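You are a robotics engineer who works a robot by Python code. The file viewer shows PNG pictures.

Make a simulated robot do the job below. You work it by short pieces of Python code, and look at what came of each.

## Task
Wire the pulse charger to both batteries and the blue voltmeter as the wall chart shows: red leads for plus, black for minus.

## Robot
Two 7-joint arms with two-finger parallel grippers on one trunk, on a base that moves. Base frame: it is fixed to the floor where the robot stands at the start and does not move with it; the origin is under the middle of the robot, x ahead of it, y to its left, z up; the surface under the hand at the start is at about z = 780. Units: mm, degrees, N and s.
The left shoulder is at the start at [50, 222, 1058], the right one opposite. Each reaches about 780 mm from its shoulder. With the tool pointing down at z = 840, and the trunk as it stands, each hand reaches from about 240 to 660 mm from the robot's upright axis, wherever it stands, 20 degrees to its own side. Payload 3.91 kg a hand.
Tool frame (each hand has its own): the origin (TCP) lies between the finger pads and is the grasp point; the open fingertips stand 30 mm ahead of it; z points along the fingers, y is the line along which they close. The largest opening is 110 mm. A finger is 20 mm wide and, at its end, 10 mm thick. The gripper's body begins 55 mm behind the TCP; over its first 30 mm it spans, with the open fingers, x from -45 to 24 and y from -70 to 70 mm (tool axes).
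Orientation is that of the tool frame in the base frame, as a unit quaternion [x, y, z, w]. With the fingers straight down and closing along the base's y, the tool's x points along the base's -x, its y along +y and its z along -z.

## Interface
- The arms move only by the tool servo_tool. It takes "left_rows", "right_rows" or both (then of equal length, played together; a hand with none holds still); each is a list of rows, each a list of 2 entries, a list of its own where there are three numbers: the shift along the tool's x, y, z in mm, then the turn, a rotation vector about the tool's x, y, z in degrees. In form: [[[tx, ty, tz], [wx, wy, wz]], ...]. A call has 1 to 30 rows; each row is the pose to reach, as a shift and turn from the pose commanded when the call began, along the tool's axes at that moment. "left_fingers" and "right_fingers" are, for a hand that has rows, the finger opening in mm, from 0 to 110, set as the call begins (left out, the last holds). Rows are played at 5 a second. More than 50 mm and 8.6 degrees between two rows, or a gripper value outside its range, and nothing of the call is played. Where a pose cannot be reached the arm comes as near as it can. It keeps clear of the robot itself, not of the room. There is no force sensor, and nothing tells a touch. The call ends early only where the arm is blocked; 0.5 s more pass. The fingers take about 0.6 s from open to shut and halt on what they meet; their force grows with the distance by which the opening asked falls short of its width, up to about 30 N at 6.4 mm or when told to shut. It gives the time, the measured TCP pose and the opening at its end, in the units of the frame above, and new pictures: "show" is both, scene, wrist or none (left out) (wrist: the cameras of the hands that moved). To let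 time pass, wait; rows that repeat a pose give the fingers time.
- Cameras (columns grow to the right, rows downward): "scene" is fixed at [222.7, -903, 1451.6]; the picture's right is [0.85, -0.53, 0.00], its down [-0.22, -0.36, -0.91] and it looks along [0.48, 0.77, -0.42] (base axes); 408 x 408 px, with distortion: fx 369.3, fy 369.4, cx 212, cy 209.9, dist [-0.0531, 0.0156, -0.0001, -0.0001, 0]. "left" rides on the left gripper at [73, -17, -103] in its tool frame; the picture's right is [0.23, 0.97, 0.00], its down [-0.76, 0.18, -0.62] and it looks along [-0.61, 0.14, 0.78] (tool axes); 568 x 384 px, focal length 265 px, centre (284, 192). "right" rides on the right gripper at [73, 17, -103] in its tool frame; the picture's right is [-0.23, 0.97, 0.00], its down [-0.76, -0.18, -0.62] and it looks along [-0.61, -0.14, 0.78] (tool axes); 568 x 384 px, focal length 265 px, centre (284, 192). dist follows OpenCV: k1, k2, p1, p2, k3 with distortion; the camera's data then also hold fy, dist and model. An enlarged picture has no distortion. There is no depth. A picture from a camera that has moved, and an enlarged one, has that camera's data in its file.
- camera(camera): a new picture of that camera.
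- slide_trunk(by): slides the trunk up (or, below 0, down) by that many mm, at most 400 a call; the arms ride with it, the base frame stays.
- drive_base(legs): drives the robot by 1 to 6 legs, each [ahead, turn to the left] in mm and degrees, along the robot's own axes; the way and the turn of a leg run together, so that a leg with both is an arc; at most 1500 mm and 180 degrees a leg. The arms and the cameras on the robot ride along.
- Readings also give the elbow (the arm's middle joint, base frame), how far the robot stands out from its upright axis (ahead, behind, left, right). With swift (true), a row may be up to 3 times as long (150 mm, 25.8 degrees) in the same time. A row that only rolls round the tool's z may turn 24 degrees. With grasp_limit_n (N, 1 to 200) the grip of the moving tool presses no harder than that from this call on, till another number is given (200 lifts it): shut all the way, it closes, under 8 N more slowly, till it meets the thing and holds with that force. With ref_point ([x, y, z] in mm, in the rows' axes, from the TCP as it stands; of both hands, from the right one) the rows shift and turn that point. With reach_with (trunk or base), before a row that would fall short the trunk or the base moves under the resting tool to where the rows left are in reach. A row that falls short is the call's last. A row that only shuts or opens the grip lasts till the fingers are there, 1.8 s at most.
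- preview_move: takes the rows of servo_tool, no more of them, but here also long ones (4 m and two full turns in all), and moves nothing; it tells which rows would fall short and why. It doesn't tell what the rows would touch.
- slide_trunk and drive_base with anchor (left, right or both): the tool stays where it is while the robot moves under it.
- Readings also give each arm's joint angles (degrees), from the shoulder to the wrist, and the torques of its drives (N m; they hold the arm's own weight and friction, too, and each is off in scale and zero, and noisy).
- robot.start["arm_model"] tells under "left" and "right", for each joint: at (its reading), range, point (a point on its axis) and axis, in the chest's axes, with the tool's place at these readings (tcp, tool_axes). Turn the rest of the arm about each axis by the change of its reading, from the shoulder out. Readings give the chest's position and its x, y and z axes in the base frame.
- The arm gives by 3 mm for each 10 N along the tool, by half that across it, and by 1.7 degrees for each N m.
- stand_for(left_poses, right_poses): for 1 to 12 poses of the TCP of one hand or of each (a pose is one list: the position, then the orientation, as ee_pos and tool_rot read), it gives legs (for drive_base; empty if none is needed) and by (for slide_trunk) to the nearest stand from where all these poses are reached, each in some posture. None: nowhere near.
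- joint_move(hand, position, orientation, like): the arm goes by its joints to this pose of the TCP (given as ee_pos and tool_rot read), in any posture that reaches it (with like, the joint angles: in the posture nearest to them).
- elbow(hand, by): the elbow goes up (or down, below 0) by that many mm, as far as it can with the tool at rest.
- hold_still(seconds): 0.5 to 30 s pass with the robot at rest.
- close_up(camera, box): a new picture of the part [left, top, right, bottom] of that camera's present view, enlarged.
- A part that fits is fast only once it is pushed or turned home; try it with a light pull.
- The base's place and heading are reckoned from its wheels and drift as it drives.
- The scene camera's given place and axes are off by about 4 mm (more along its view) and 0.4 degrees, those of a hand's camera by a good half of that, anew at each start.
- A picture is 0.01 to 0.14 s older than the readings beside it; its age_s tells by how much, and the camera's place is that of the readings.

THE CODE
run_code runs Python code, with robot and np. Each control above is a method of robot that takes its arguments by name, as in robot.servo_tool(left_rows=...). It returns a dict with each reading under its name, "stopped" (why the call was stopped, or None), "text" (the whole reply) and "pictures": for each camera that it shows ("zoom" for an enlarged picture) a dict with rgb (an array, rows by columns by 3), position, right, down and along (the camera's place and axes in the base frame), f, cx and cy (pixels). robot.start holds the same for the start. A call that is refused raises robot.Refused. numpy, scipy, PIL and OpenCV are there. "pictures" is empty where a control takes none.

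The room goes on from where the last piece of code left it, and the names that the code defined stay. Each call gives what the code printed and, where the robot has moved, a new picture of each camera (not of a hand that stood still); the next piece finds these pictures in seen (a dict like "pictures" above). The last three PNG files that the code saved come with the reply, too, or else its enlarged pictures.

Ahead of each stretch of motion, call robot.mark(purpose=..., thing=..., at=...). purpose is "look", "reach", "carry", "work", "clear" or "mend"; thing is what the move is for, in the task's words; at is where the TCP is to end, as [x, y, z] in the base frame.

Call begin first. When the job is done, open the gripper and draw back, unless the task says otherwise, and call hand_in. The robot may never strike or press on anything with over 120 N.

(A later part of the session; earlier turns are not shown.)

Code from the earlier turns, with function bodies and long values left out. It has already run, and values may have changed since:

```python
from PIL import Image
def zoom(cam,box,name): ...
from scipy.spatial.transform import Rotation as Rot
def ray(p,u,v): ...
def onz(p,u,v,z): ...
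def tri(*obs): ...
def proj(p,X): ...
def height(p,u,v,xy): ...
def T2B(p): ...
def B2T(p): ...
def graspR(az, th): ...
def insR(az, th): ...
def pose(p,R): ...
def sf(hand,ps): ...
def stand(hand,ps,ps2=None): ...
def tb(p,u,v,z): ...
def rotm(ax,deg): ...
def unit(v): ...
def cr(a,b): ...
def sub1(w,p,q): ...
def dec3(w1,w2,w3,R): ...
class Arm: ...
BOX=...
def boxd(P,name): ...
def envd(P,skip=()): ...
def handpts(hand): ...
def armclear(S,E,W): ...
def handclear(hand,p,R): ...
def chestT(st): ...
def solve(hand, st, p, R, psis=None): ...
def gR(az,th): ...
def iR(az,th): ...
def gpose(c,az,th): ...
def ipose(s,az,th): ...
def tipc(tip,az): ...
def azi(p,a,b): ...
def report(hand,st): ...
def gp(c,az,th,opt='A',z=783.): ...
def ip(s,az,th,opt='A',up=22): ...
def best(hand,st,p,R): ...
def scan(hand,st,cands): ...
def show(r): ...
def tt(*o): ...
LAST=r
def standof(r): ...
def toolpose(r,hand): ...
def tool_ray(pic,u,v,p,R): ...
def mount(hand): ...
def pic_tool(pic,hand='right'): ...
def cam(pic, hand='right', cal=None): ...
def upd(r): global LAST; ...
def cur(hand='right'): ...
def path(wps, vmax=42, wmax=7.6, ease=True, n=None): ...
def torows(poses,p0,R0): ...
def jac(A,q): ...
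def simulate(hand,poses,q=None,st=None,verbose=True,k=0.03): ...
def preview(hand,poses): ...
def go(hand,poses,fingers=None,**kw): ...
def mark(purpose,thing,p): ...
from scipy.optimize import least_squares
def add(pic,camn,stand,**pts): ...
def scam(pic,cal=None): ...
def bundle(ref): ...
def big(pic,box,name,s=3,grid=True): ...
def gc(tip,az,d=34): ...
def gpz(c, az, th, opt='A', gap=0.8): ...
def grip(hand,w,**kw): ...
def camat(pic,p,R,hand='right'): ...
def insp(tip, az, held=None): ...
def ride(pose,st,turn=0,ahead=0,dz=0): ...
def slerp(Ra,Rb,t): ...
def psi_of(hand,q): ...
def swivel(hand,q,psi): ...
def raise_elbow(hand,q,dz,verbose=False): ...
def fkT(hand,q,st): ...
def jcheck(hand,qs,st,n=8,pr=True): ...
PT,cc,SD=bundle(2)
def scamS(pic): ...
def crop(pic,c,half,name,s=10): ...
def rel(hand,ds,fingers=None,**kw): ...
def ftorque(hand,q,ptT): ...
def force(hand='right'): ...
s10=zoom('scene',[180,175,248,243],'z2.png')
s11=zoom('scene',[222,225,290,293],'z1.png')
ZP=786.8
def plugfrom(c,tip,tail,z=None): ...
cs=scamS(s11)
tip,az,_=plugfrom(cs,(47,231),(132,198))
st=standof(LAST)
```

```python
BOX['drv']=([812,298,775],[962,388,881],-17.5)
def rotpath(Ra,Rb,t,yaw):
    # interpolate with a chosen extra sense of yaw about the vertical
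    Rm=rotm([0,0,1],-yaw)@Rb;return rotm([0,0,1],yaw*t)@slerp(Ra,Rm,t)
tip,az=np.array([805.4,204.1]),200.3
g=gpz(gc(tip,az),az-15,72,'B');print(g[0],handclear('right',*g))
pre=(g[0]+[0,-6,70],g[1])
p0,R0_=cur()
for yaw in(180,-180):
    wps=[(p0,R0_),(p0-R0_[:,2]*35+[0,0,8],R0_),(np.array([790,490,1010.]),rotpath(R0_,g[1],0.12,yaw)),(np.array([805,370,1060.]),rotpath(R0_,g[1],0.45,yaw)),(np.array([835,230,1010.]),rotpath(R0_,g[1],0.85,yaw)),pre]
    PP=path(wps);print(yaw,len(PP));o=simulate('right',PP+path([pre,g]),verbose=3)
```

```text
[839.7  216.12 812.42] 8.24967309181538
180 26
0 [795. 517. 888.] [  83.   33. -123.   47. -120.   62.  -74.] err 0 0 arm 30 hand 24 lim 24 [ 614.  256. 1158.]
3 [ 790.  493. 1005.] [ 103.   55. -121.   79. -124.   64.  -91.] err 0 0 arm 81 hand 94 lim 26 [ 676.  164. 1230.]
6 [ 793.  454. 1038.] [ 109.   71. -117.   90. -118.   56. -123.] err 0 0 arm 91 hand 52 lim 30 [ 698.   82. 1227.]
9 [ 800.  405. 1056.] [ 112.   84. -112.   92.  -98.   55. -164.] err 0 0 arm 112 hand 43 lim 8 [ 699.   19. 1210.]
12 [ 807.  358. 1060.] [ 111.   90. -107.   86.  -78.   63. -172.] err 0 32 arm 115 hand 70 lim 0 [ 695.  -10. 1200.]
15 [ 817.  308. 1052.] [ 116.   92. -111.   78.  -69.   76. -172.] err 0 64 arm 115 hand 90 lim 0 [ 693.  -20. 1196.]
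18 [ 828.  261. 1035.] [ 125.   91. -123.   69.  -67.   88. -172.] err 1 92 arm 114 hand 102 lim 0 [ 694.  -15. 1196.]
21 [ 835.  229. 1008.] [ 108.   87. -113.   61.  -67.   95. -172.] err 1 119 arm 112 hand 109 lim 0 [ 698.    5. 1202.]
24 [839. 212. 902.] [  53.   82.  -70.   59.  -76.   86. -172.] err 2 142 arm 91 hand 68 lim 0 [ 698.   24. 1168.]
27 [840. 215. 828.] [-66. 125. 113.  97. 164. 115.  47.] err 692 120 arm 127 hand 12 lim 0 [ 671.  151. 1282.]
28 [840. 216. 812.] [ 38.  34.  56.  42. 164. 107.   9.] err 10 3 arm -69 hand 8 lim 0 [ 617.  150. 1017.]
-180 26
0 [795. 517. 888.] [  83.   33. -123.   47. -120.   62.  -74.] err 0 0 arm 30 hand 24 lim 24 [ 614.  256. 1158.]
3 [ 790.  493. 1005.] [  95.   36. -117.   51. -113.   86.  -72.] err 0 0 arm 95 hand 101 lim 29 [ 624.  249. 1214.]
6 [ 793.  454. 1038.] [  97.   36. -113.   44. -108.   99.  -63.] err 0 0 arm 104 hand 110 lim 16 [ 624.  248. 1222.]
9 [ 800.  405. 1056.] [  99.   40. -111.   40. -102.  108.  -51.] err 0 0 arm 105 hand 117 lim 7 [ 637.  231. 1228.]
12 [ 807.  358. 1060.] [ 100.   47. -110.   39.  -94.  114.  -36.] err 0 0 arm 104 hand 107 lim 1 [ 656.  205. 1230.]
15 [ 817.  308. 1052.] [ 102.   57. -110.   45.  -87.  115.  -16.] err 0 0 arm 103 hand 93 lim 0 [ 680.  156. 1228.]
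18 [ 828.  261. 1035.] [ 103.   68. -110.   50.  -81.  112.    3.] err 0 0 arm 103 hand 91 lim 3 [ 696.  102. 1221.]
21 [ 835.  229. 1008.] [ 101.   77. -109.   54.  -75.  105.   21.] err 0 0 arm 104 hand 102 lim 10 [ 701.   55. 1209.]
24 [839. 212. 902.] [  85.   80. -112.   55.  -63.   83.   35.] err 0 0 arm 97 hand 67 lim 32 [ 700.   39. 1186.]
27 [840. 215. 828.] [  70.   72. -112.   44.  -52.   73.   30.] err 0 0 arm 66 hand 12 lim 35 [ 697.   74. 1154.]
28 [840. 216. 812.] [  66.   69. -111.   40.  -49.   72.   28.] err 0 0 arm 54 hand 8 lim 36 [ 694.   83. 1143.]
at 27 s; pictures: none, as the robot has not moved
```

```python
p0,R0_=cur()
wps=[(p0,R0_),(p0-R0_[:,2]*38+[0,0,8],R0_),(np.array([785,490,985.]),gR(165,112)),(np.array([800,385,1030.]),gR(105,84)),(np.array([832,245,985.]),gR(35,98)),pre]
PP=path(wps);print(len(PP));o=simulate('right',PP+path([pre,g]),verbose=2)
if min(x[3] for x in o)>20 and max(x[2] for x in o)<1:
    mark('clear','red lead',wps[1][0])
    r=grip('right',30)
    mark('reach','red lead',g[0])
    r=go('right',PP)
    r10=zoom('right',[200,70,390,210],'z1.png');s12=zoom('scene',[195,175,295,275],'z2.png')
```

```text
29
0 [795. 516. 889.] [  83.   33. -123.   47. -120.   63.  -74.] err 0 0 arm 31 hand 25 lim 24 [ 614.  256. 1159.]
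2 [786. 509. 940.] [  90.   38. -117.   52. -113.   72.  -78.] err 0 0 arm 60 hand 94 lim 30 [ 630.  243. 1189.]
4 [785. 495. 977.] [  92.   40. -110.   47. -102.   80.  -83.] err 0 0 arm 84 hand 108 lim 35 [ 636.  235. 1203.]
6 [786. 479. 996.] [  94.   43. -106.   46.  -97.   85.  -77.] err 0 0 arm 94 hand 109 lim 30 [ 645.  223. 1209.]
8 [ 788.  457. 1010.] [  96.   49. -103.   50.  -94.   87.  -66.] err 0 0 arm 97 hand 103 lim 28 [ 661.  198. 1215.]
10 [ 792.  432. 1021.] [  97.   55. -101.   56.  -90.   88.  -54.] err 0 0 arm 98 hand 92 lim 27 [ 677.  166. 1217.]
12 [ 796.  406. 1028.] [ 97.  63. -98.  62. -87.  88. -42.] err 0 0 arm 98 hand 86 lim 27 [ 690.  129. 1216.]
14 [ 801.  379. 1030.] [ 98.  70. -97.  67. -85.  87. -30.] err 0 0 arm 100 hand 74 lim 28 [ 697.   95. 1213.]
16 [ 807.  350. 1027.] [ 98.  74. -98.  70. -86.  89. -16.] err 0 0 arm 101 hand 64 lim 26 [ 700.   75. 1211.]
18 [ 814.  318. 1020.] [ 98.  77. -98.  72. -86.  91.  -4.] err 0 0 arm 103 hand 60 lim 24 [ 701.   55. 1208.]
20 [ 822.  287. 1009.] [ 97.  81. -99.  73. -86.  92.   8.] err 0 0 arm 105 hand 63 lim 23 [ 701.   37. 1204.]
22 [829. 259. 995.] [ 95.  84. -99.  72. -85.  92.  20.] err 0 0 arm 107 hand 68 lim 23 [ 700.   23. 1201.]
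24 [834. 237. 975.] [  93.   85. -100.   70.  -82.   91.   29.] err 0 0 arm 107 hand 70 lim 24 [ 699.   17. 1198.]
26 [837. 220. 926.] [  85.   83. -104.   62.  -72.   85.   35.] err 0 0 arm 102 hand 85 lim 30 [ 700.   24. 1190.]
28 [840. 210. 882.] [  77.   80. -106.   54.  -62.   80.   37.] err 0 0 arm 92 hand 49 lim 35 [ 700.   39. 1177.]
30 [840. 215. 828.] [  67.   72. -106.   44.  -54.   74.   31.] err 0 0 arm 64 hand 12 lim 41 [ 696.   71. 1151.]
31 [840. 216. 812.] [  63.   70. -106.   40.  -52.   73.   29.] err 0 0 arm 52 hand 8 lim 38 [ 693.   80. 1140.]
open 30.0 [813.52 517.59 871.3 ] None
t 34.1 stop None at [839.6 210.4 881.5] err [-0.1  0.3 -0.9] 0.4 open 30.0 q [78.4, 79.8, -108.4, 54.0, -61.5, 79.1, 37.0] elb [ 699.   38. 1176.] chest z 1199.4
z1.png (384, 568, 3) {'position': array([ 956.8, -118.4,  959. ]), 'right': array([-0.45, -0.89,  0.07]), 'down': array([-0.47,  0.31,  0.83]), 'along': array([-0.76,  0.34, -0.56]), 'f': 727.9, 'cx': 253.8, 'cy': 334.6, 'age_s': 0.019}
z2.png (408, 408, 3) {'position': array([ 222.7, -903. , 1451.6]), 'right': array([ 0.85, -0.53,  0.  ]), 'down': array([-0.22, -0.36, -0.91]), 'along': array([ 0.48,  0.77, -0.42]), 'f': 1501.2, 'cx': 69.1, 'cy': 142.1, 'age_s': 0.037}
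at 34 s; pictures: scene, right, z1.png, z2.png
```

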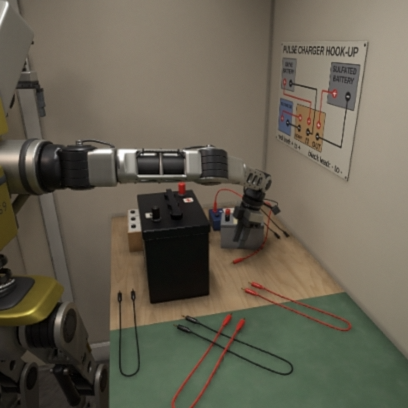

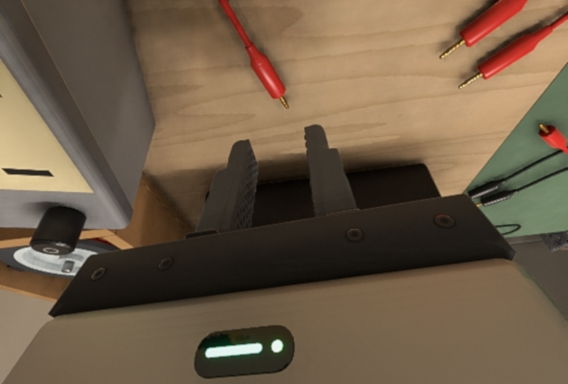

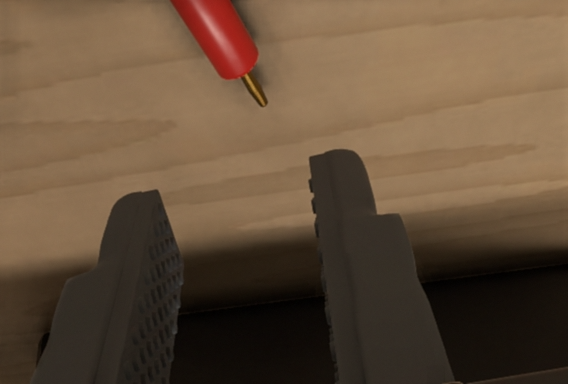

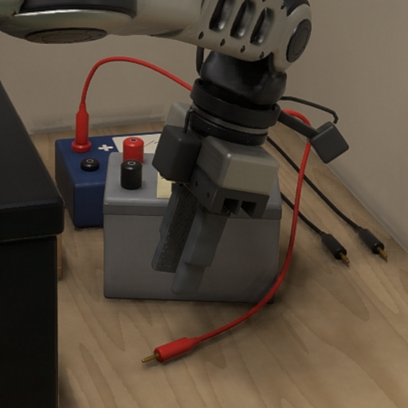

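```python
r11=zoom('right',[215,30,323,114],'z1.png');s13=zoom('scene',[222,225,290,293],'z2.png');crop(s13,(90,215),55,'z3.png',6)
```

```text
z1.png (384, 568, 3) {'position': array([ 956.8, -118.4,  959. ]), 'right': array([-0.45, -0.89,  0.07]), 'down': array([-0.47,  0.31,  0.83]), 'along': array([-0.76,  0.34, -0.56]), 'f': 1213.2, 'cx': 352.6, 'cy': 740.6, 'age_s': 0.019}
z2.png (408, 408, 3) {'position': array([ 222.7, -903. , 1451.6]), 'right': array([ 0.85, -0.53,  0.  ]), 'down': array([-0.22, -0.36, -0.91]), 'along': array([ 0.48,  0.77, -0.42]), 'f': 2201.2, 'cx': -59.5, 'cy': -89.8, 'age_s': 0.037}
at 34 s; pictures: z1.png, z2.png, z3.png
```

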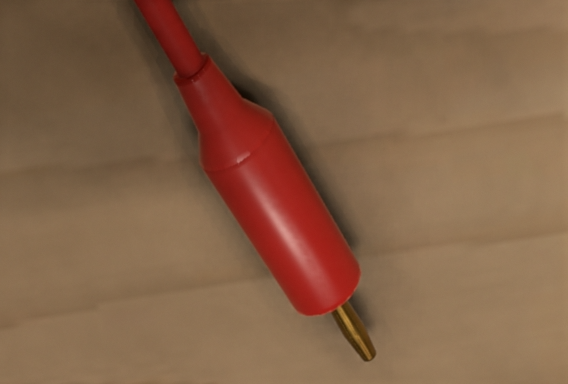

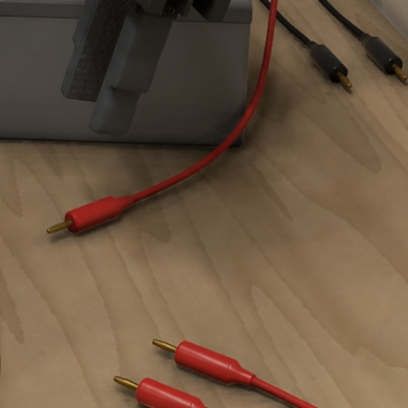

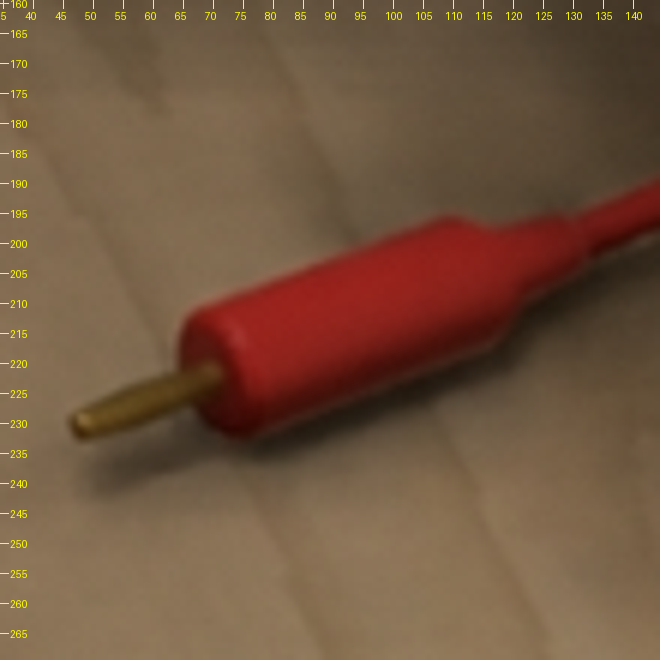

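```python
A,e1=tri((cam(r11),369,356),(scamS(s13),47.5,230.5));B,e2=tri((cam(r11),191,68),(scamS(s13),131,199.5))
print(A,e1,B,e2,np.linalg.norm(A-B),plugfrom(cam(r11),(369,356),(191,68)))
az=np.degrees(np.arctan2(*(A-B)[1::-1]))%360;print(az)
g=gpz(gc(A,az,33),max(185,az-13),72,'B',gap=1.3);print(g[0],handclear('right',*g))
PP=path([cur(),(g[0]+[0,-1,22],g[1]),g],vmax=22)
o=simulate('right',PP,verbose=2)
```

```text
[805.25 201.93 788.27] [0.34 0.34] [859.45 220.17 789.27] [0.14 0.14] 57.19376285455402 (array([804.44, 201.76]), np.float64(-160.70749864711698), np.float64(56.86184631142167))
198.5963640621098
[838.94 212.69 812.92] 11.411607976519779
0 [839. 211. 871.] [  76.   78. -108.   53.  -60.   78.   36.] err 0 0 arm 88 hand 38 lim 37 [ 700.   46. 1175.]
2 [839. 212. 837.] [  69.   74. -108.   47.  -55.   74.   32.] err 0 0 arm 71 hand 15 lim 39 [ 698.   63. 1159.]
4 [839. 213. 813.] [  64.   70. -106.   41.  -52.   73.   29.] err 0 0 arm 54 hand 11 lim 39 [ 694.   77. 1142.]
at 34 s; pictures: none, as the robot has not moved
```

```python
mark('reach','red lead',g[0])
r=go('right',PP)
r12=zoom('right',[228,90,358,186],'z1.png')
r=grip('right',0)
r13=zoom('right',[228,90,358,186],'z2.png');s14=zoom('scene',[212,205,292,285],'z3.png')
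```

```text
t 35.6 stop None at [839.  213.9 813.3] err [0.1 1.2 0.4] 0.5 open 30.0 q [65.2, 70.7, -108.6, 42.3, -51.1, 71.8, 28.4] elb [ 693.   78. 1144.] chest z 1199.4
z1.png (384, 568, 3) {'position': array([ 956.3, -112.8,  890.4]), 'right': array([-0.43, -0.9 ,  0.06]), 'down': array([-0.48,  0.29,  0.83]), 'along': array([-0.76,  0.33, -0.56]), 'f': 1061.6, 'cx': 248.0, 'cy': 408.0, 'age_s': 0.022}
open 11.3 [838.93 214.1  813.5 ] None
z2.png (384, 568, 3) {'position': array([ 956.3, -112.7,  890.7]), 'right': array([-0.43, -0.9 ,  0.06]), 'down': array([-0.48,  0.29,  0.83]), 'along': array([-0.76,  0.33, -0.56]), 'f': 1061.6, 'cx': 248.0, 'cy': 408.0, 'age_s': 0.02}
z3.png (408, 408, 3) {'position': array([ 222.7, -903. , 1451.6]), 'right': array([ 0.85, -0.53,  0.  ]), 'down': array([-0.22, -0.36, -0.91]), 'along': array([ 0.48,  0.77, -0.42]), 'f': 1875.4, 'cx': -0.1, 'cy': 24.7, 'age_s': 0.032}
at 37 s; pictures: scene, right, z1.png, z2.png, z3.png
```

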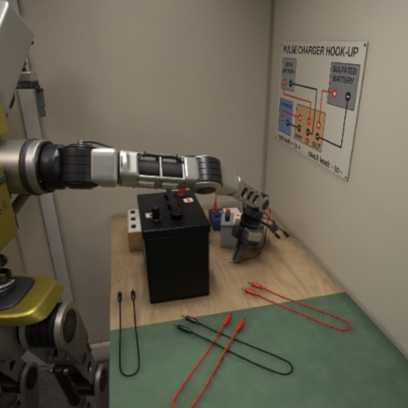

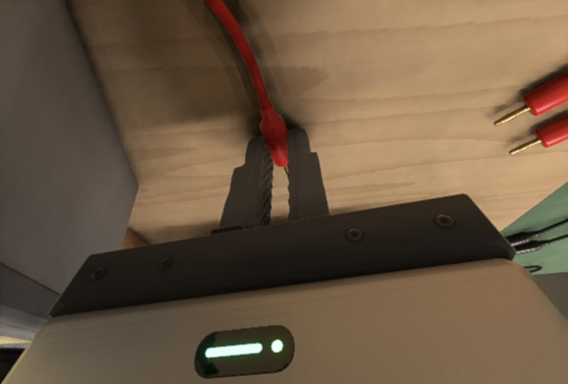

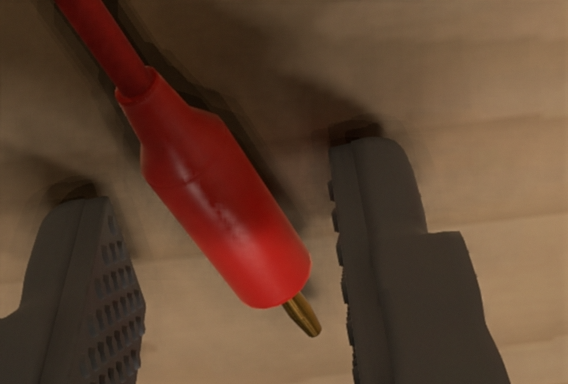

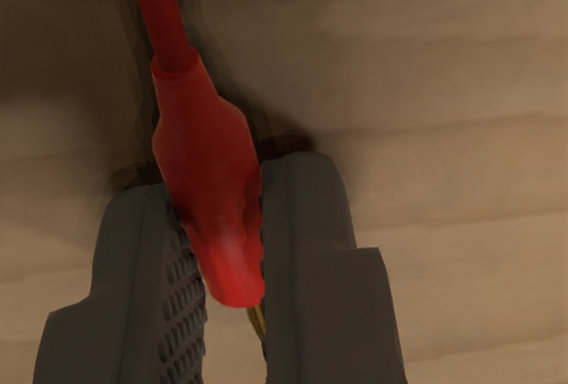

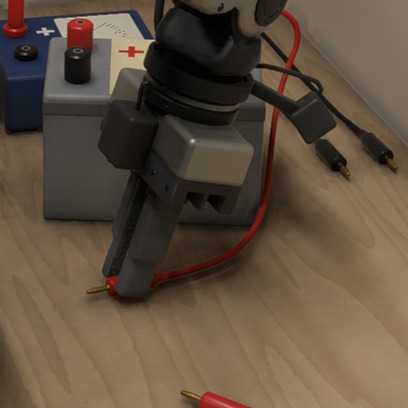

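```python
p,R=pic_tool(r13);A,e1=tri((cam(r13),265,334),(scamS(s14),86.5,291));B,e2=tri((cam(r13),175,68),(scamS(s14),162,278.5))
print(A,e1,B,e2,R.T@(A-p),R.T@(B-p),np.linalg.norm(A-B))
A2=onz(cam(r13),265,334,788);B2=onz(cam(r13),175,68,789);print(R.T@(A2-p),R.T@(B2-p))
HELD=dict(tip=R.T@(A-p),dir=unit(R.T@(A2-B2)));HELD['dir'][1]=0;print(HELD)
p0,R0_=cur()
for azI in(0,15):
    fin=insp(PT['METp']+[0,0,-15],azI);pre2=insp(PT['METp']+[-25*np.cos(np.radians(azI)),-25*np.sin(np.radians(azI)),40],azI)
    wps=[(p0,R0_),(p0+[-4,-4,70],R0_),(np.array([815,235,1010.]),slerp(R0_,fin[1],0.05)),(np.array([770,400,1075.]),slerp(R0_,fin[1],0.25)),(np.array([620,505,1030.]),slerp(R0_,fin[1],0.65)),pre2]
    PP=path(wps);print(len(PP));o=simulate('right',PP+path([pre2,fin]),verbose=2)
```

```text
[804.89 210.71 787.62] [0.58 0.58] [858.26 216.09 786.08] [0.11 0.11] [-23.5   -0.66  36.35] [28.05 -0.49 21.42] 53.66588312982255
[-22.46  -0.15  35.62] [29.37  0.12 17.93]
{'tip': array([-23.5 ,  -0.66,  36.35]), 'dir': array([-0.95,  0.  ,  0.32])}
20
0 [838. 212. 837.] [  70.   75. -108.   48.  -55.   74.   32.] err 0 0 arm 72 hand 15 lim 39 [ 698.   62. 1159.]
2 [832. 212. 918.] [  83.   85. -104.   63.  -69.   83.   42.] err 0 0 arm 103 hand 85 lim 32 [ 699.   16. 1189.]
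4 [819. 229. 998.] [ 92.  88. -96.  72. -78.  95.  53.] err 0 0 arm 112 hand 94 lim 20 [ 697.   -0. 1198.]
6 [ 803.  276. 1041.] [ 97.  84. -92.  76. -84.  99.  63.] err 0 0 arm 109 hand 96 lim 16 [ 700.   22. 1205.]
8 [ 784.  362. 1070.] [ 99.  70. -91.  72. -90.  99.  71.] err 0 0 arm 103 hand 93 lim 16 [ 697.   91. 1218.]
10 [ 752.  424. 1073.] [100.  61. -94.  74. -97.  96.  82.] err 0 0 arm 103 hand 92 lim 19 [ 686.  139. 1227.]
12 [ 690.  474. 1056.] [  99.   50.  -99.   81. -108.   95.  101.] err 0 0 arm 104 hand 110 lim 20 [ 664.  189. 1229.]
14 [ 623.  504. 1031.] [  97.   37. -105.   83. -117.  100.  117.] err 0 0 arm 105 hand 110 lim 15 [ 625.  246. 1225.]
16 [567. 517. 999.] [  93.   23. -112.   80. -123.  106.  130.] err 0 0 arm 107 hand 98 lim 9 [ 572.  294. 1208.]
18 [514. 523. 954.] [  86.    7. -121.   68. -127.  112.  138.] err 0 0 arm 101 hand 77 lim 3 [ 498.  330. 1168.]
20 [515. 524. 915.] [  81.    3. -125.   60. -128.  109.  139.] err 0 0 arm 82 hand 43 lim 6 [ 477.  332. 1139.]
21 [527. 524. 888.] [  77.    2. -126.   55. -130.  105.  139.] err 0 0 arm 66 hand 19 lim 10 [ 473.  328. 1121.]
20
0 [838. 212. 837.] [  70.   75. -108.   48.  -55.   74.   32.] err 0 0 arm 72 hand 15 lim 39 [ 698.   62. 1159.]
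2 [831. 212. 918.] [  83.   85. -104.   63.  -69.   83.   42.] err 0 0 arm 103 hand 85 lim 32 [ 699.   16. 1189.]
4 [818. 229. 998.] [ 92.  88. -96.  72. -77.  95.  52.] err 0 0 arm 112 hand 93 lim 20 [ 696.   -1. 1198.]
6 [ 803.  276. 1041.] [ 96.  84. -91.  77. -83.  98.  61.] err 0 0 arm 109 hand 95 lim 17 [ 699.   19. 1204.]
8 [ 784.  362. 1070.] [ 99.  71. -91.  73. -89.  97.  69.] err 0 0 arm 103 hand 94 lim 18 [ 698.   85. 1217.]
10 [ 752.  425. 1073.] [100.  63. -93.  76. -97.  93.  79.] err 0 0 arm 102 hand 88 lim 22 [ 689.  129. 1225.]
12 [ 689.  477. 1056.] [  99.   53.  -97.   85. -110.   91.   96.] err 0 0 arm 102 hand 103 lim 24 [ 672.  175. 1226.]
14 [ 622.  505. 1031.] [  97.   42. -103.   91. -122.   94.  113.] err 0 0 arm 102 hand 102 lim 21 [ 643.  225. 1222.]
16 [567. 508. 999.] [  93.   31. -111.   93. -132.  102.  127.] err 0 0 arm 100 hand 96 lim 13 [ 603.  270. 1207.]
18 [515. 510. 954.] [  87.   16. -120.   86. -138.  110.  138.] err 0 0 arm 82 hand 68 lim 5 [ 540.  313. 1174.]
20 [516. 513. 915.] [  83.   11. -125.   79. -140.  107.  140.] err 0 0 arm 64 hand 28 lim 8 [ 520.  319. 1150.]
21 [528. 517. 888.] [  79.   11. -127.   74. -141.  103.  141.] err 0 0 arm 48 hand 1 lim 12 [ 516.  317. 1134.]
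at 37 s; pictures: none, as the robot has not moved
```

```python
HELD['tip']=np.array([-24,-0.3,36.2])
azI=5
fin=insp(PT['METp']+[0,0,-15],azI);pre2=insp(PT['METp']+[0,0,11],azI)
wps=[(p0,R0_),(p0+[-4,-4,70],R0_),(np.array([815,235,1005.]),slerp(R0_,fin[1],0.05)),(np.array([770,400,1060.]),slerp(R0_,fin[1],0.25)),(np.array([630,505,1015.]),slerp(R0_,fin[1],0.65)),(pre2[0]+[3,0,35],pre2[1]),pre2]
PP=path(wps);print(len(PP));o=simulate('right',PP+[fin],verbose=0);print([round(min(x[i] for x in o)) for i in(3,4,5)])
mark('carry','red lead',fin[0])
r=go('right',PP)
r14=zoom('right',[200,100,420,250],'z1.png');l14=zoom('left',[60,25,156,105],'z2.png');s15=zoom('scene',[110,160,290,270],'z3.png')
```

```text
21
[58, 15, 5]
t 41.3 stop None at [528.4 522.  914. ] err [ 0.9  0.4 -0.2] 0.2 open 11.2 q [80.6, 7.6, -123.5, 66.4, -134.4, 107.8, 138.8] elb [ 502.  326. 1141.] chest z 1200.2
z1.png (384, 568, 3) {'position': array([ 594.7,  322.6, 1017.6]), 'right': array([-0.31, -0.93, -0.21]), 'down': array([-0.77,  0.38, -0.52]), 'along': array([ 0.56,  0.  , -0.83]), 'f': 679.4, 'cx': 217.4, 'cy': 235.5, 'age_s': 0.045}
z2.png (384, 568, 3) {'position': array([ 321.5,  298.2, 1385.3]), 'right': array([-0.93,  0.36, -0.  ]), 'down': array([0.28, 0.73, 0.62]), 'along': array([ 0.23,  0.58, -0.78]), 'f': 1273.9, 'cx': 1128.8, 'cy': 801.6, 'age_s': 0.024}
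z3.png (408, 408, 3) {'position': array([ 222.7, -903. , 1451.6]), 'right': array([ 0.85, -0.53,  0.  ]), 'down': array([-0.22, -0.36, -0.91]), 'along': array([ 0.48,  0.77, -0.42]), 'f': 833.4, 'cx': 231.2, 'cy': 192.3, 'age_s': 0.03}
at 41 s; pictures: scene, right, z1.png, z2.png, z3.png
```

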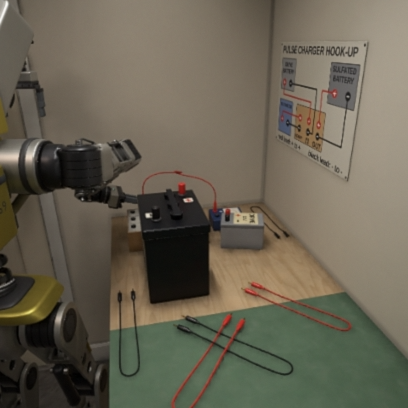

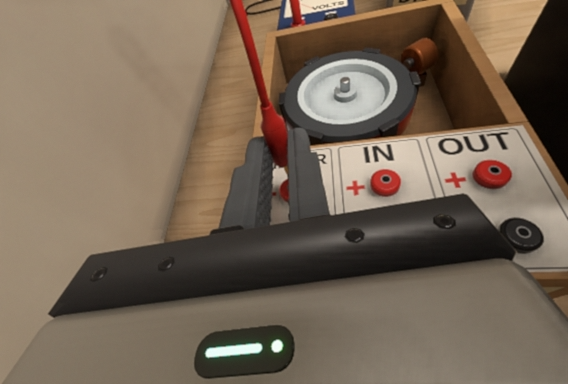

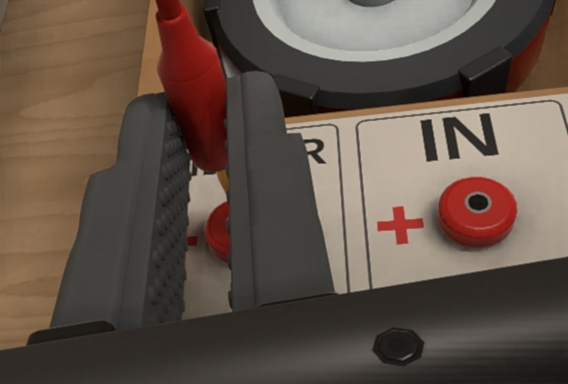

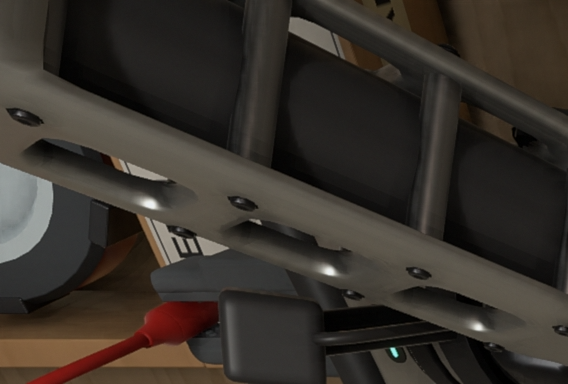

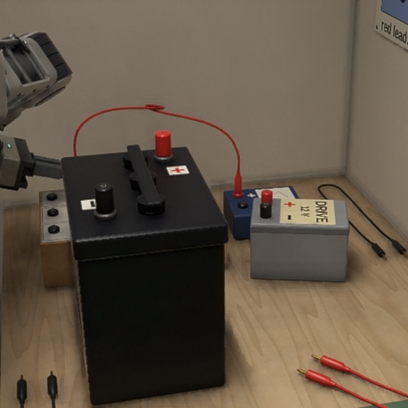

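```python
r15=zoom('right',[364,150,556,260],'z1.png');r16=zoom('right',[240,145,336,209],'z2.png')
```

```text
z1.png (384, 568, 3) {'position': array([ 594.8,  322.7, 1017.7]), 'right': array([-0.31, -0.93, -0.21]), 'down': array([-0.77,  0.38, -0.52]), 'along': array([ 0.56,  0.  , -0.83]), 'f': 785.1, 'cx': -236.7, 'cy': 153.5, 'age_s': 0.045}
z2.png (384, 568, 3) {'position': array([ 594.8,  322.7, 1017.7]), 'right': array([-0.31, -0.93, -0.21]), 'down': array([-0.77,  0.38, -0.52]), 'along': array([ 0.56,  0.  , -0.83]), 'f': 1570.2, 'cx': 260.3, 'cy': 280.8, 'age_s': 0.045}
at 41 s; pictures: z1.png, z2.png
```

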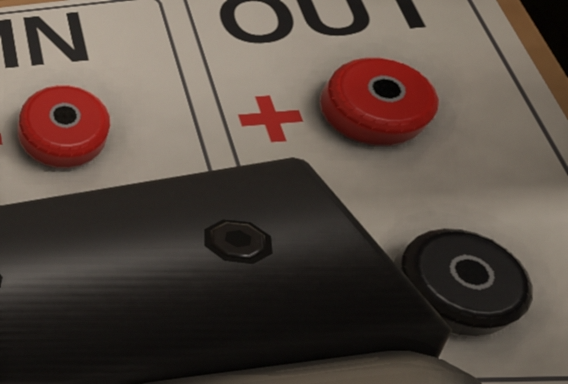

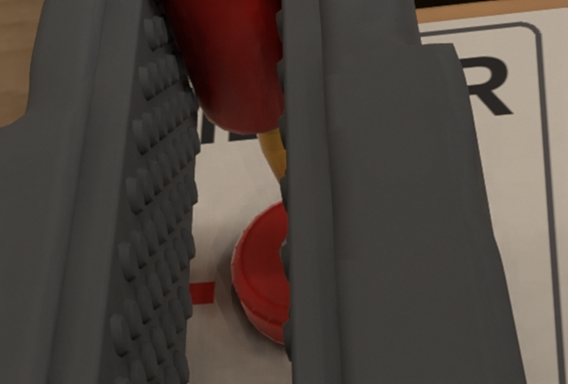

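```python
from PIL import ImageDraw
def circ(c,d,r,n=40):
    d=unit(d);e=unit(cr(d,[0.3,0.5,0.81]));f=cr(d,e);t=np.linspace(0,2*np.pi,n);return np.array(c)+r*(np.outer(np.cos(t),e)+np.outer(np.sin(t),f))
def overlay(pic,c,name,plug=None,socks=(),s=2,rs=9.5):
    im=Image.fromarray(pic['rgb']).resize((pic['rgb'].shape[1]*s,pic['rgb'].shape[0]*s),Image.BICUBIC);d=ImageDraw.Draw(im)
    def dr(P,col): d.line([tuple((proj(c,x)+0.5)*s) for x in P],fill=col)
    if plug is not None:
        t,v=plug
        for k,r in[(0,1.3),(6,2),(15,6),(45,6),(57,3.1)]: dr(circ(t-v*k,v,r),'cyan')
    for x in socks: dr(circ(x,[0,0,1],3.3),'lime');dr(circ(x-[0,0,1.5],[0,0,1],rs),'lime')
    im.save(name)
c=cam(r15)
for z in(867,869,871):
    a=onz(c,64.5,115,z);b=onz(c,386,89,z);m=onz(c,472,272,z);print(z,a,b,m,np.linalg.norm(a-b),np.linalg.norm(b-m))
def fitsock(c,obs,model):
    # translation that best lays known socket points on their marks
    f=lambda t:np.concatenate([proj(c,model[n]+t)-uv for n,uv in obs.items()]+[t*0.05])
    so=least_squares(f,np.zeros(3));return so.x,so.fun[:-3]
G={};u=unit(PT['METp']+PT['METm']-PT['OUTp']-PT['OUTm']);u[2]=0;u=unit(u);w=cr(u,[0,0,1]);c0=np.mean([PT[k] for k in['OUTp','OUTm','INp','INm','METp','METm']],0)
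for i,n in enumerate(['OUT','IN','MET']):
    G[n+'p']=c0+u*62*(i-1)+w*20;G[n+'m']=c0+u*62*(i-1)-w*20
t,e=fitsock(c,dict(INp=(64.5,115),OUTp=(386,89),OUTm=(472,272)),G);print(t,e)
p,R=pic_tool(r16);tipW=p+R@HELD['tip'];print(G['METp']+t,tipW,G['METp']+t-tipW)
overlay(r16,cam(r16),'z1.png',(tipW,R@unit(HELD['dir'])),[G['METp']+t])
r17=zoom('right',[228,90,358,186],'z3.png');overlay(r17,cam(r17),'z2.png',(tipW,R@unit(HELD['dir'])))
```

```text
867 [552.69 463.25 867.  ] [550.43 401.23 867.  ] [510.39 402.48 867.  ] 62.06220088586455 40.05534054422319
869 [551.38 463.7  869.  ] [549.15 402.5  869.  ] [509.64 403.73 869.  ] 61.24573334034874 39.52838717949986
871 [550.08 464.15 871.  ] [547.88 403.76 871.  ] [508.9  404.98 871.  ] 60.42926579483283 39.00143381477646
[ 0.6   0.81 -1.3 ] [-0.05  0.14  0.46 -0.22 -0.36  0.08]
[554.55 525.33 867.43] [555.07 524.84 880.87] [ -0.52   0.49 -13.44]
z3.png (384, 568, 3) {'position': array([ 594.8,  322.7, 1017.7]), 'right': array([-0.31, -0.93, -0.21]), 'down': array([-0.77,  0.38, -0.52]), 'along': array([ 0.56,  0.  , -0.83]), 'f': 1061.6, 'cx': 248.0, 'cy': 408.0, 'age_s': 0.045}
at 41 s; pictures: z1.png, z3.png, z2.png
```

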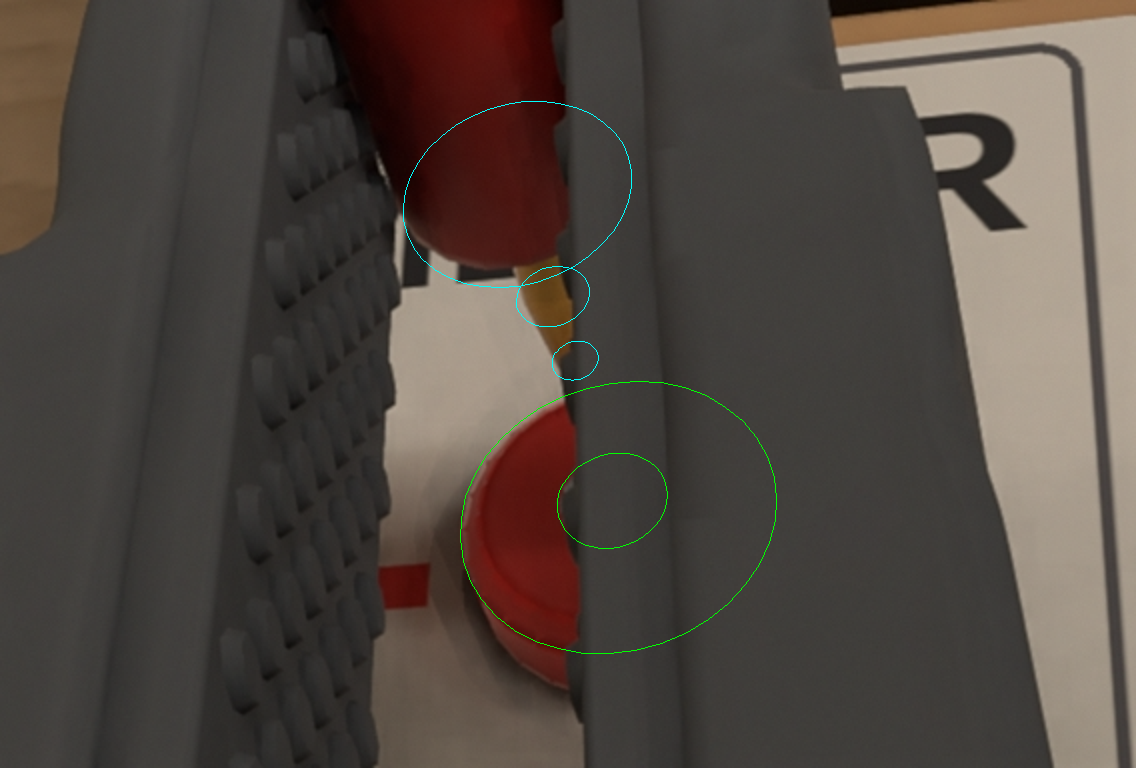

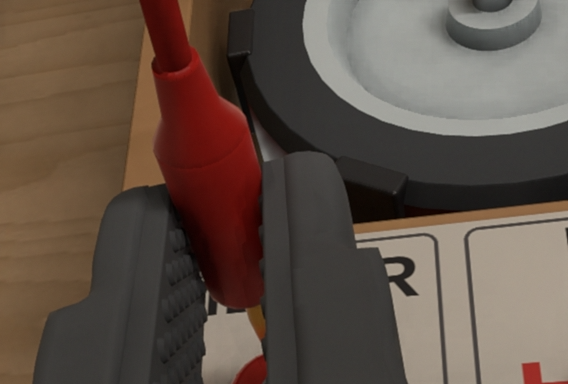

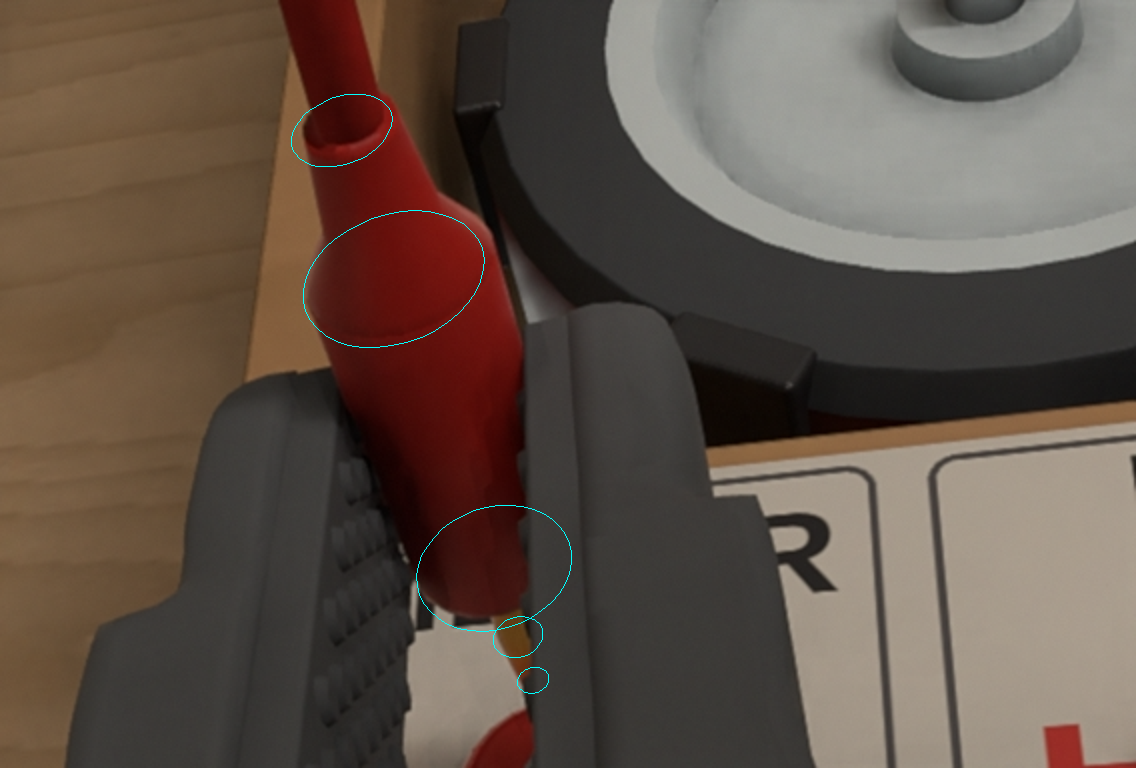

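```python
T0=np.array(LAST['right_joint torques'])
d=np.array([-0.9,0.7,-13.4])
mark('work','red lead',cur()[0]+d+[0,0,-15])
r=rel('right',[[d[0],d[1],-6],[d[0],d[1],d[2]+1],[d[0],d[1],d[2]-4]]);print(force())
r18=zoom('right',[240,130,336,194],'z3.png');r19=zoom('right',[364,130,556,260],'z1.png')
```

```text
t 42.3 stop None moved [  0.7   1.2 -11. ] at [529.1 523.2 903. ] open 11.2 tq [5.75, -0.79, 3.35, -0.26, 0.54, -1.36, 0.12]
10.8
z3.png (384, 568, 3) {'position': array([ 592. ,  322.7, 1003.9]), 'right': array([-0.31, -0.93, -0.22]), 'down': array([-0.76,  0.38, -0.53]), 'along': array([ 0.58,  0.  , -0.82]), 'f': 1570.2, 'cx': 260.3, 'cy': 369.5, 'age_s': 0.033}
z1.png (384, 568, 3) {'position': array([ 592. ,  322.7, 1003.9]), 'right': array([-0.31, -0.93, -0.22]), 'down': array([-0.76,  0.38, -0.53]), 'along': array([ 0.58,  0.  , -0.82]), 'f': 783.9, 'cx': -235.9, 'cy': 183.1, 'age_s': 0.033}
at 42 s; pictures: scene, right, z3.png, z1.png
```

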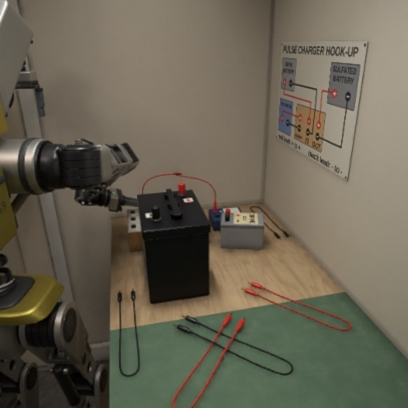

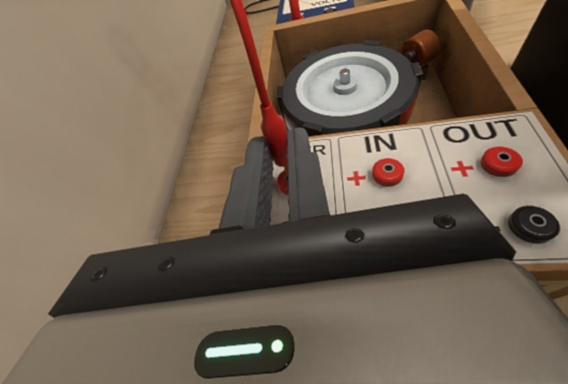

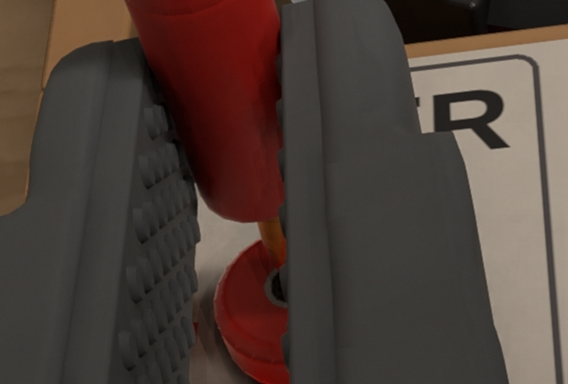

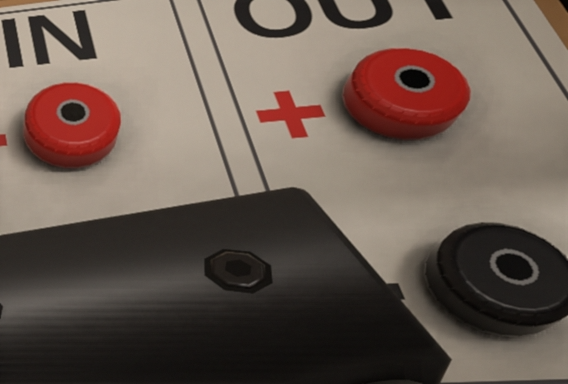

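```python
c=cam(r19);t2,e=fitsock(c,dict(INp=(72.5,111),OUTp=(415,78),OUTm=(514,266)),G);print(t2,e)
p2,R2_=pic_tool(r18);Sx=G['METp']+t2;print(Sx,p2,proj(cam(r18),Sx))
p1,R1_=pic_tool(r16);print('socket from TCP before',G['METp']+t-p1,'now',Sx-p2,np.degrees(Rot.from_matrix(R2_@R1_.T).as_rotvec()))
tp=onz(cam(r18),288,267,Sx[2]);print(tp-Sx,R2_.T@(tp-p2))
overlay(r18,cam(r18),'z1.png',(tp,R2_@unit(HELD['dir'])),[Sx])
```

```text
[ 1.03  0.2  -2.31] [-0.01 -0.08  0.04  0.05 -0.03  0.02]
[554.99 524.72 866.42] [527.86 522.1  902.93] [291.82 281.16]
socket from TCP before [ 25.87   2.91 -47.85] now [ 27.13   2.62 -36.51] [ 0.42 -1.   -0.12]
[2.04 0.43 0.  ] [-25.79  -0.55  39.08]
at 42 s; pictures: z1.png
```

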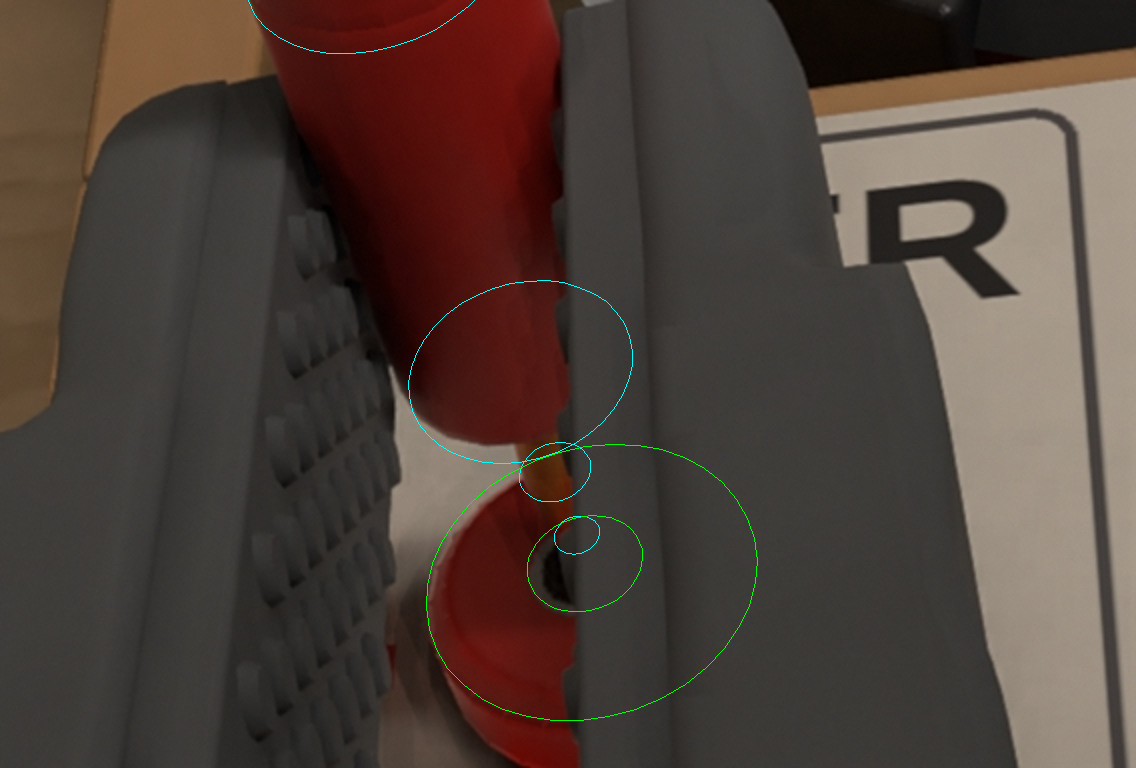

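```python
tp=onz(cam(r18),287,263,Sx[2]);print(tp-Sx);HELD['tip']=R2_.T@(tp-p2);print(HELD['tip'])
miss=(G['METp']+t)-(p1+R1_@HELD['tip']);print('needed from first hover',miss,'commanded',d)
dx,dy=miss[0]-d[0],miss[1]-d[1];dx=(dx+(Sx-tp)[0])/2;dy=(dy+(Sx-tp)[1])/2;print(dx,dy)
up=17.4+miss[2]
mark('mend','red lead',cur()[0]+[dx,dy,-15])
r=rel('right',[[0,0,up+2],[dx,dy,up+2],[dx,dy,up],[dx,dy,up-4]]);print(force())
r18=zoom('right',[240,130,336,194],'z3.png');r19=zoom('right',[364,130,556,260],'z1.png')
```

```text
[2.62 0.55 0.  ]
[-25.61  -0.61  39.64]
needed from first hover [ -3.23  -0.05 -10.81] commanded [ -0.9   0.7 -13.4]
-2.472627392676986 -0.6476970551669069
t 43.3 stop None moved [-2.6 -0.5 -3.7] at [526.5 522.8 899.3] open 11.2 tq [9.38, -0.91, 3.76, -0.7, -0.11, 0.49, 0.05]
3.5
z3.png (384, 568, 3) {'position': array([ 591.7,  323.6, 1003.3]), 'right': array([-0.31, -0.93, -0.22]), 'down': array([-0.77,  0.38, -0.52]), 'along': array([ 0.56,  0.  , -0.83]), 'f': 1570.2, 'cx': 260.3, 'cy': 369.5, 'age_s': 0.051}
z1.png (384, 568, 3) {'position': array([ 591.7,  323.6, 1003.3]), 'right': array([-0.31, -0.93, -0.22]), 'down': array([-0.77,  0.38, -0.52]), 'along': array([ 0.56,  0.  , -0.83]), 'f': 783.9, 'cx': -235.9, 'cy': 183.1, 'age_s': 0.051}
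at 43 s; pictures: scene, right, z3.png, z1.png
```

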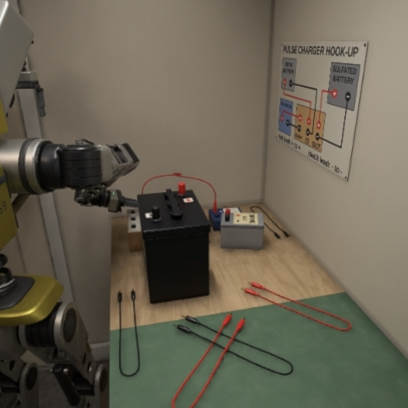

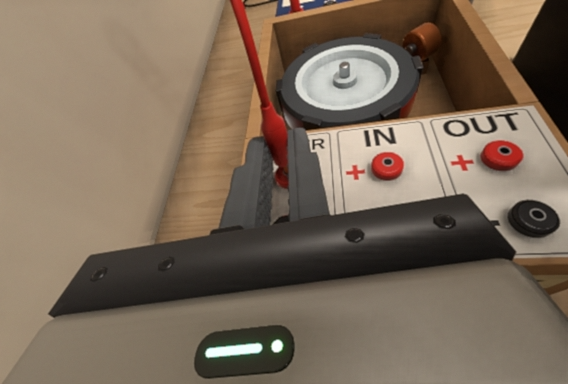

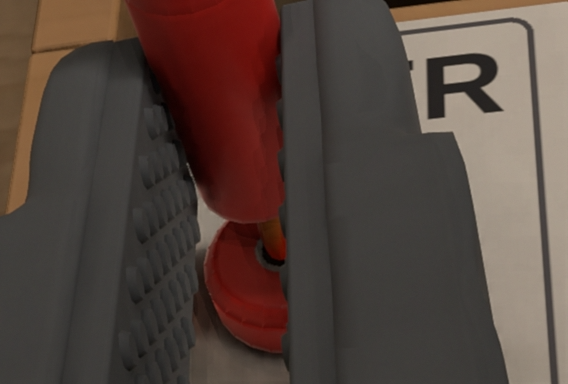

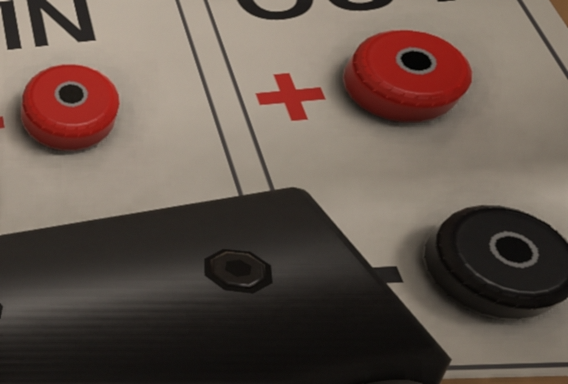

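```python
mark('work','red lead',cur()[0]+[0,0,-13])
r=rel('right',[[0,0,-7],[0,0,-14],[0,0,-21],[0,0,-21]]);print(force())
r18=zoom('right',[240,115,336,179],'z3.png');r19=zoom('right',[364,120,568,250],'z1.png')
```

```text
t 44.2 stop None moved [ -0.8  -1.6 -11.4] at [525.7 521.2 887.9] open 11.2 tq [3.24, -0.31, 2.75, 0.08, 1.04, -2.33, 0.06]
15.6
z3.png (384, 568, 3) {'position': array([588.6, 323. , 988.3]), 'right': array([-0.31, -0.93, -0.22]), 'down': array([-0.75,  0.38, -0.54]), 'along': array([ 0.58,  0.  , -0.81]), 'f': 1570.2, 'cx': 260.3, 'cy': 458.2, 'age_s': 0.02}
z1.png (384, 568, 3) {'position': array([588.6, 323. , 988.3]), 'right': array([-0.31, -0.93, -0.22]), 'down': array([-0.75,  0.38, -0.54]), 'along': array([ 0.58,  0.  , -0.81]), 'f': 738.9, 'cx': -222.7, 'cy': 211.5, 'age_s': 0.02}
at 44 s; pictures: scene, right, z3.png, z1.png
```

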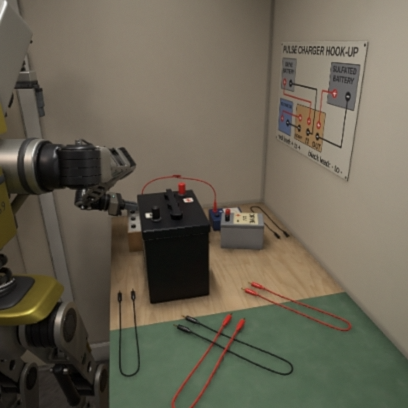

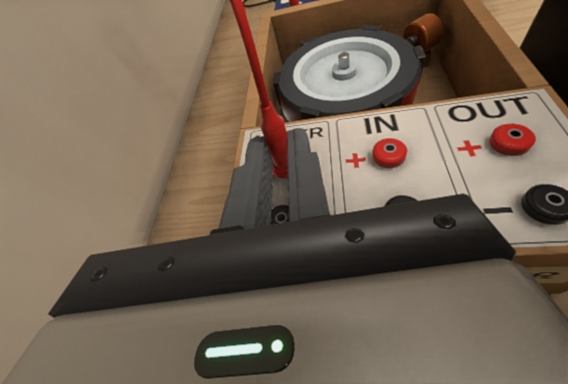

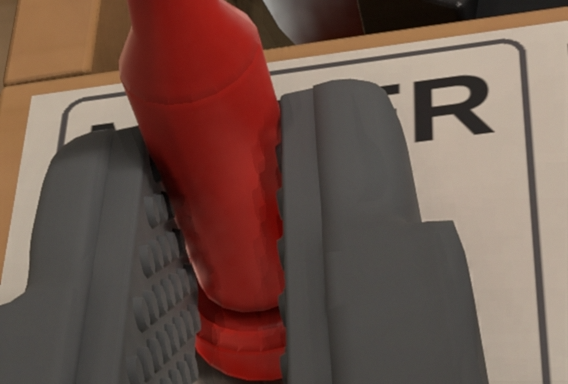

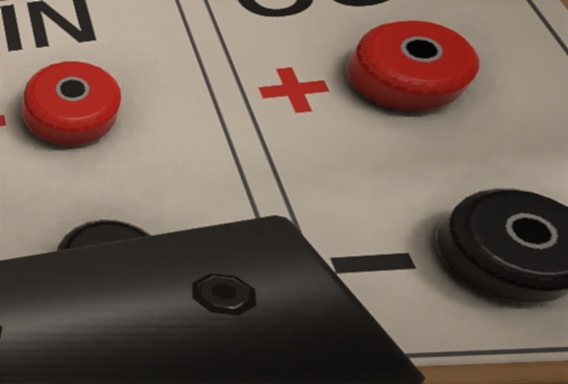

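```python
r=rel('right',[[0,0,6],[0,0,11.8],[0,0,11.8]]);print(force())
r18=zoom('right',[240,115,336,179],'z3.png')
```

```text
t 44.9 stop None moved [0.9 1.7 1.4] at [526.6 522.9 889.3] open 11.2 tq [10.93, 1.21, 4.04, -1.04, -0.2, 0.9, -0.09]
0.5
z3.png (384, 568, 3) {'position': array([591.6, 323.4, 991.1]), 'right': array([-0.31, -0.93, -0.21]), 'down': array([-0.77,  0.37, -0.52]), 'along': array([ 0.56,  0.  , -0.83]), 'f': 1570.2, 'cx': 260.3, 'cy': 458.2, 'age_s': 0.021}
at 45 s; pictures: scene, z3.png
```

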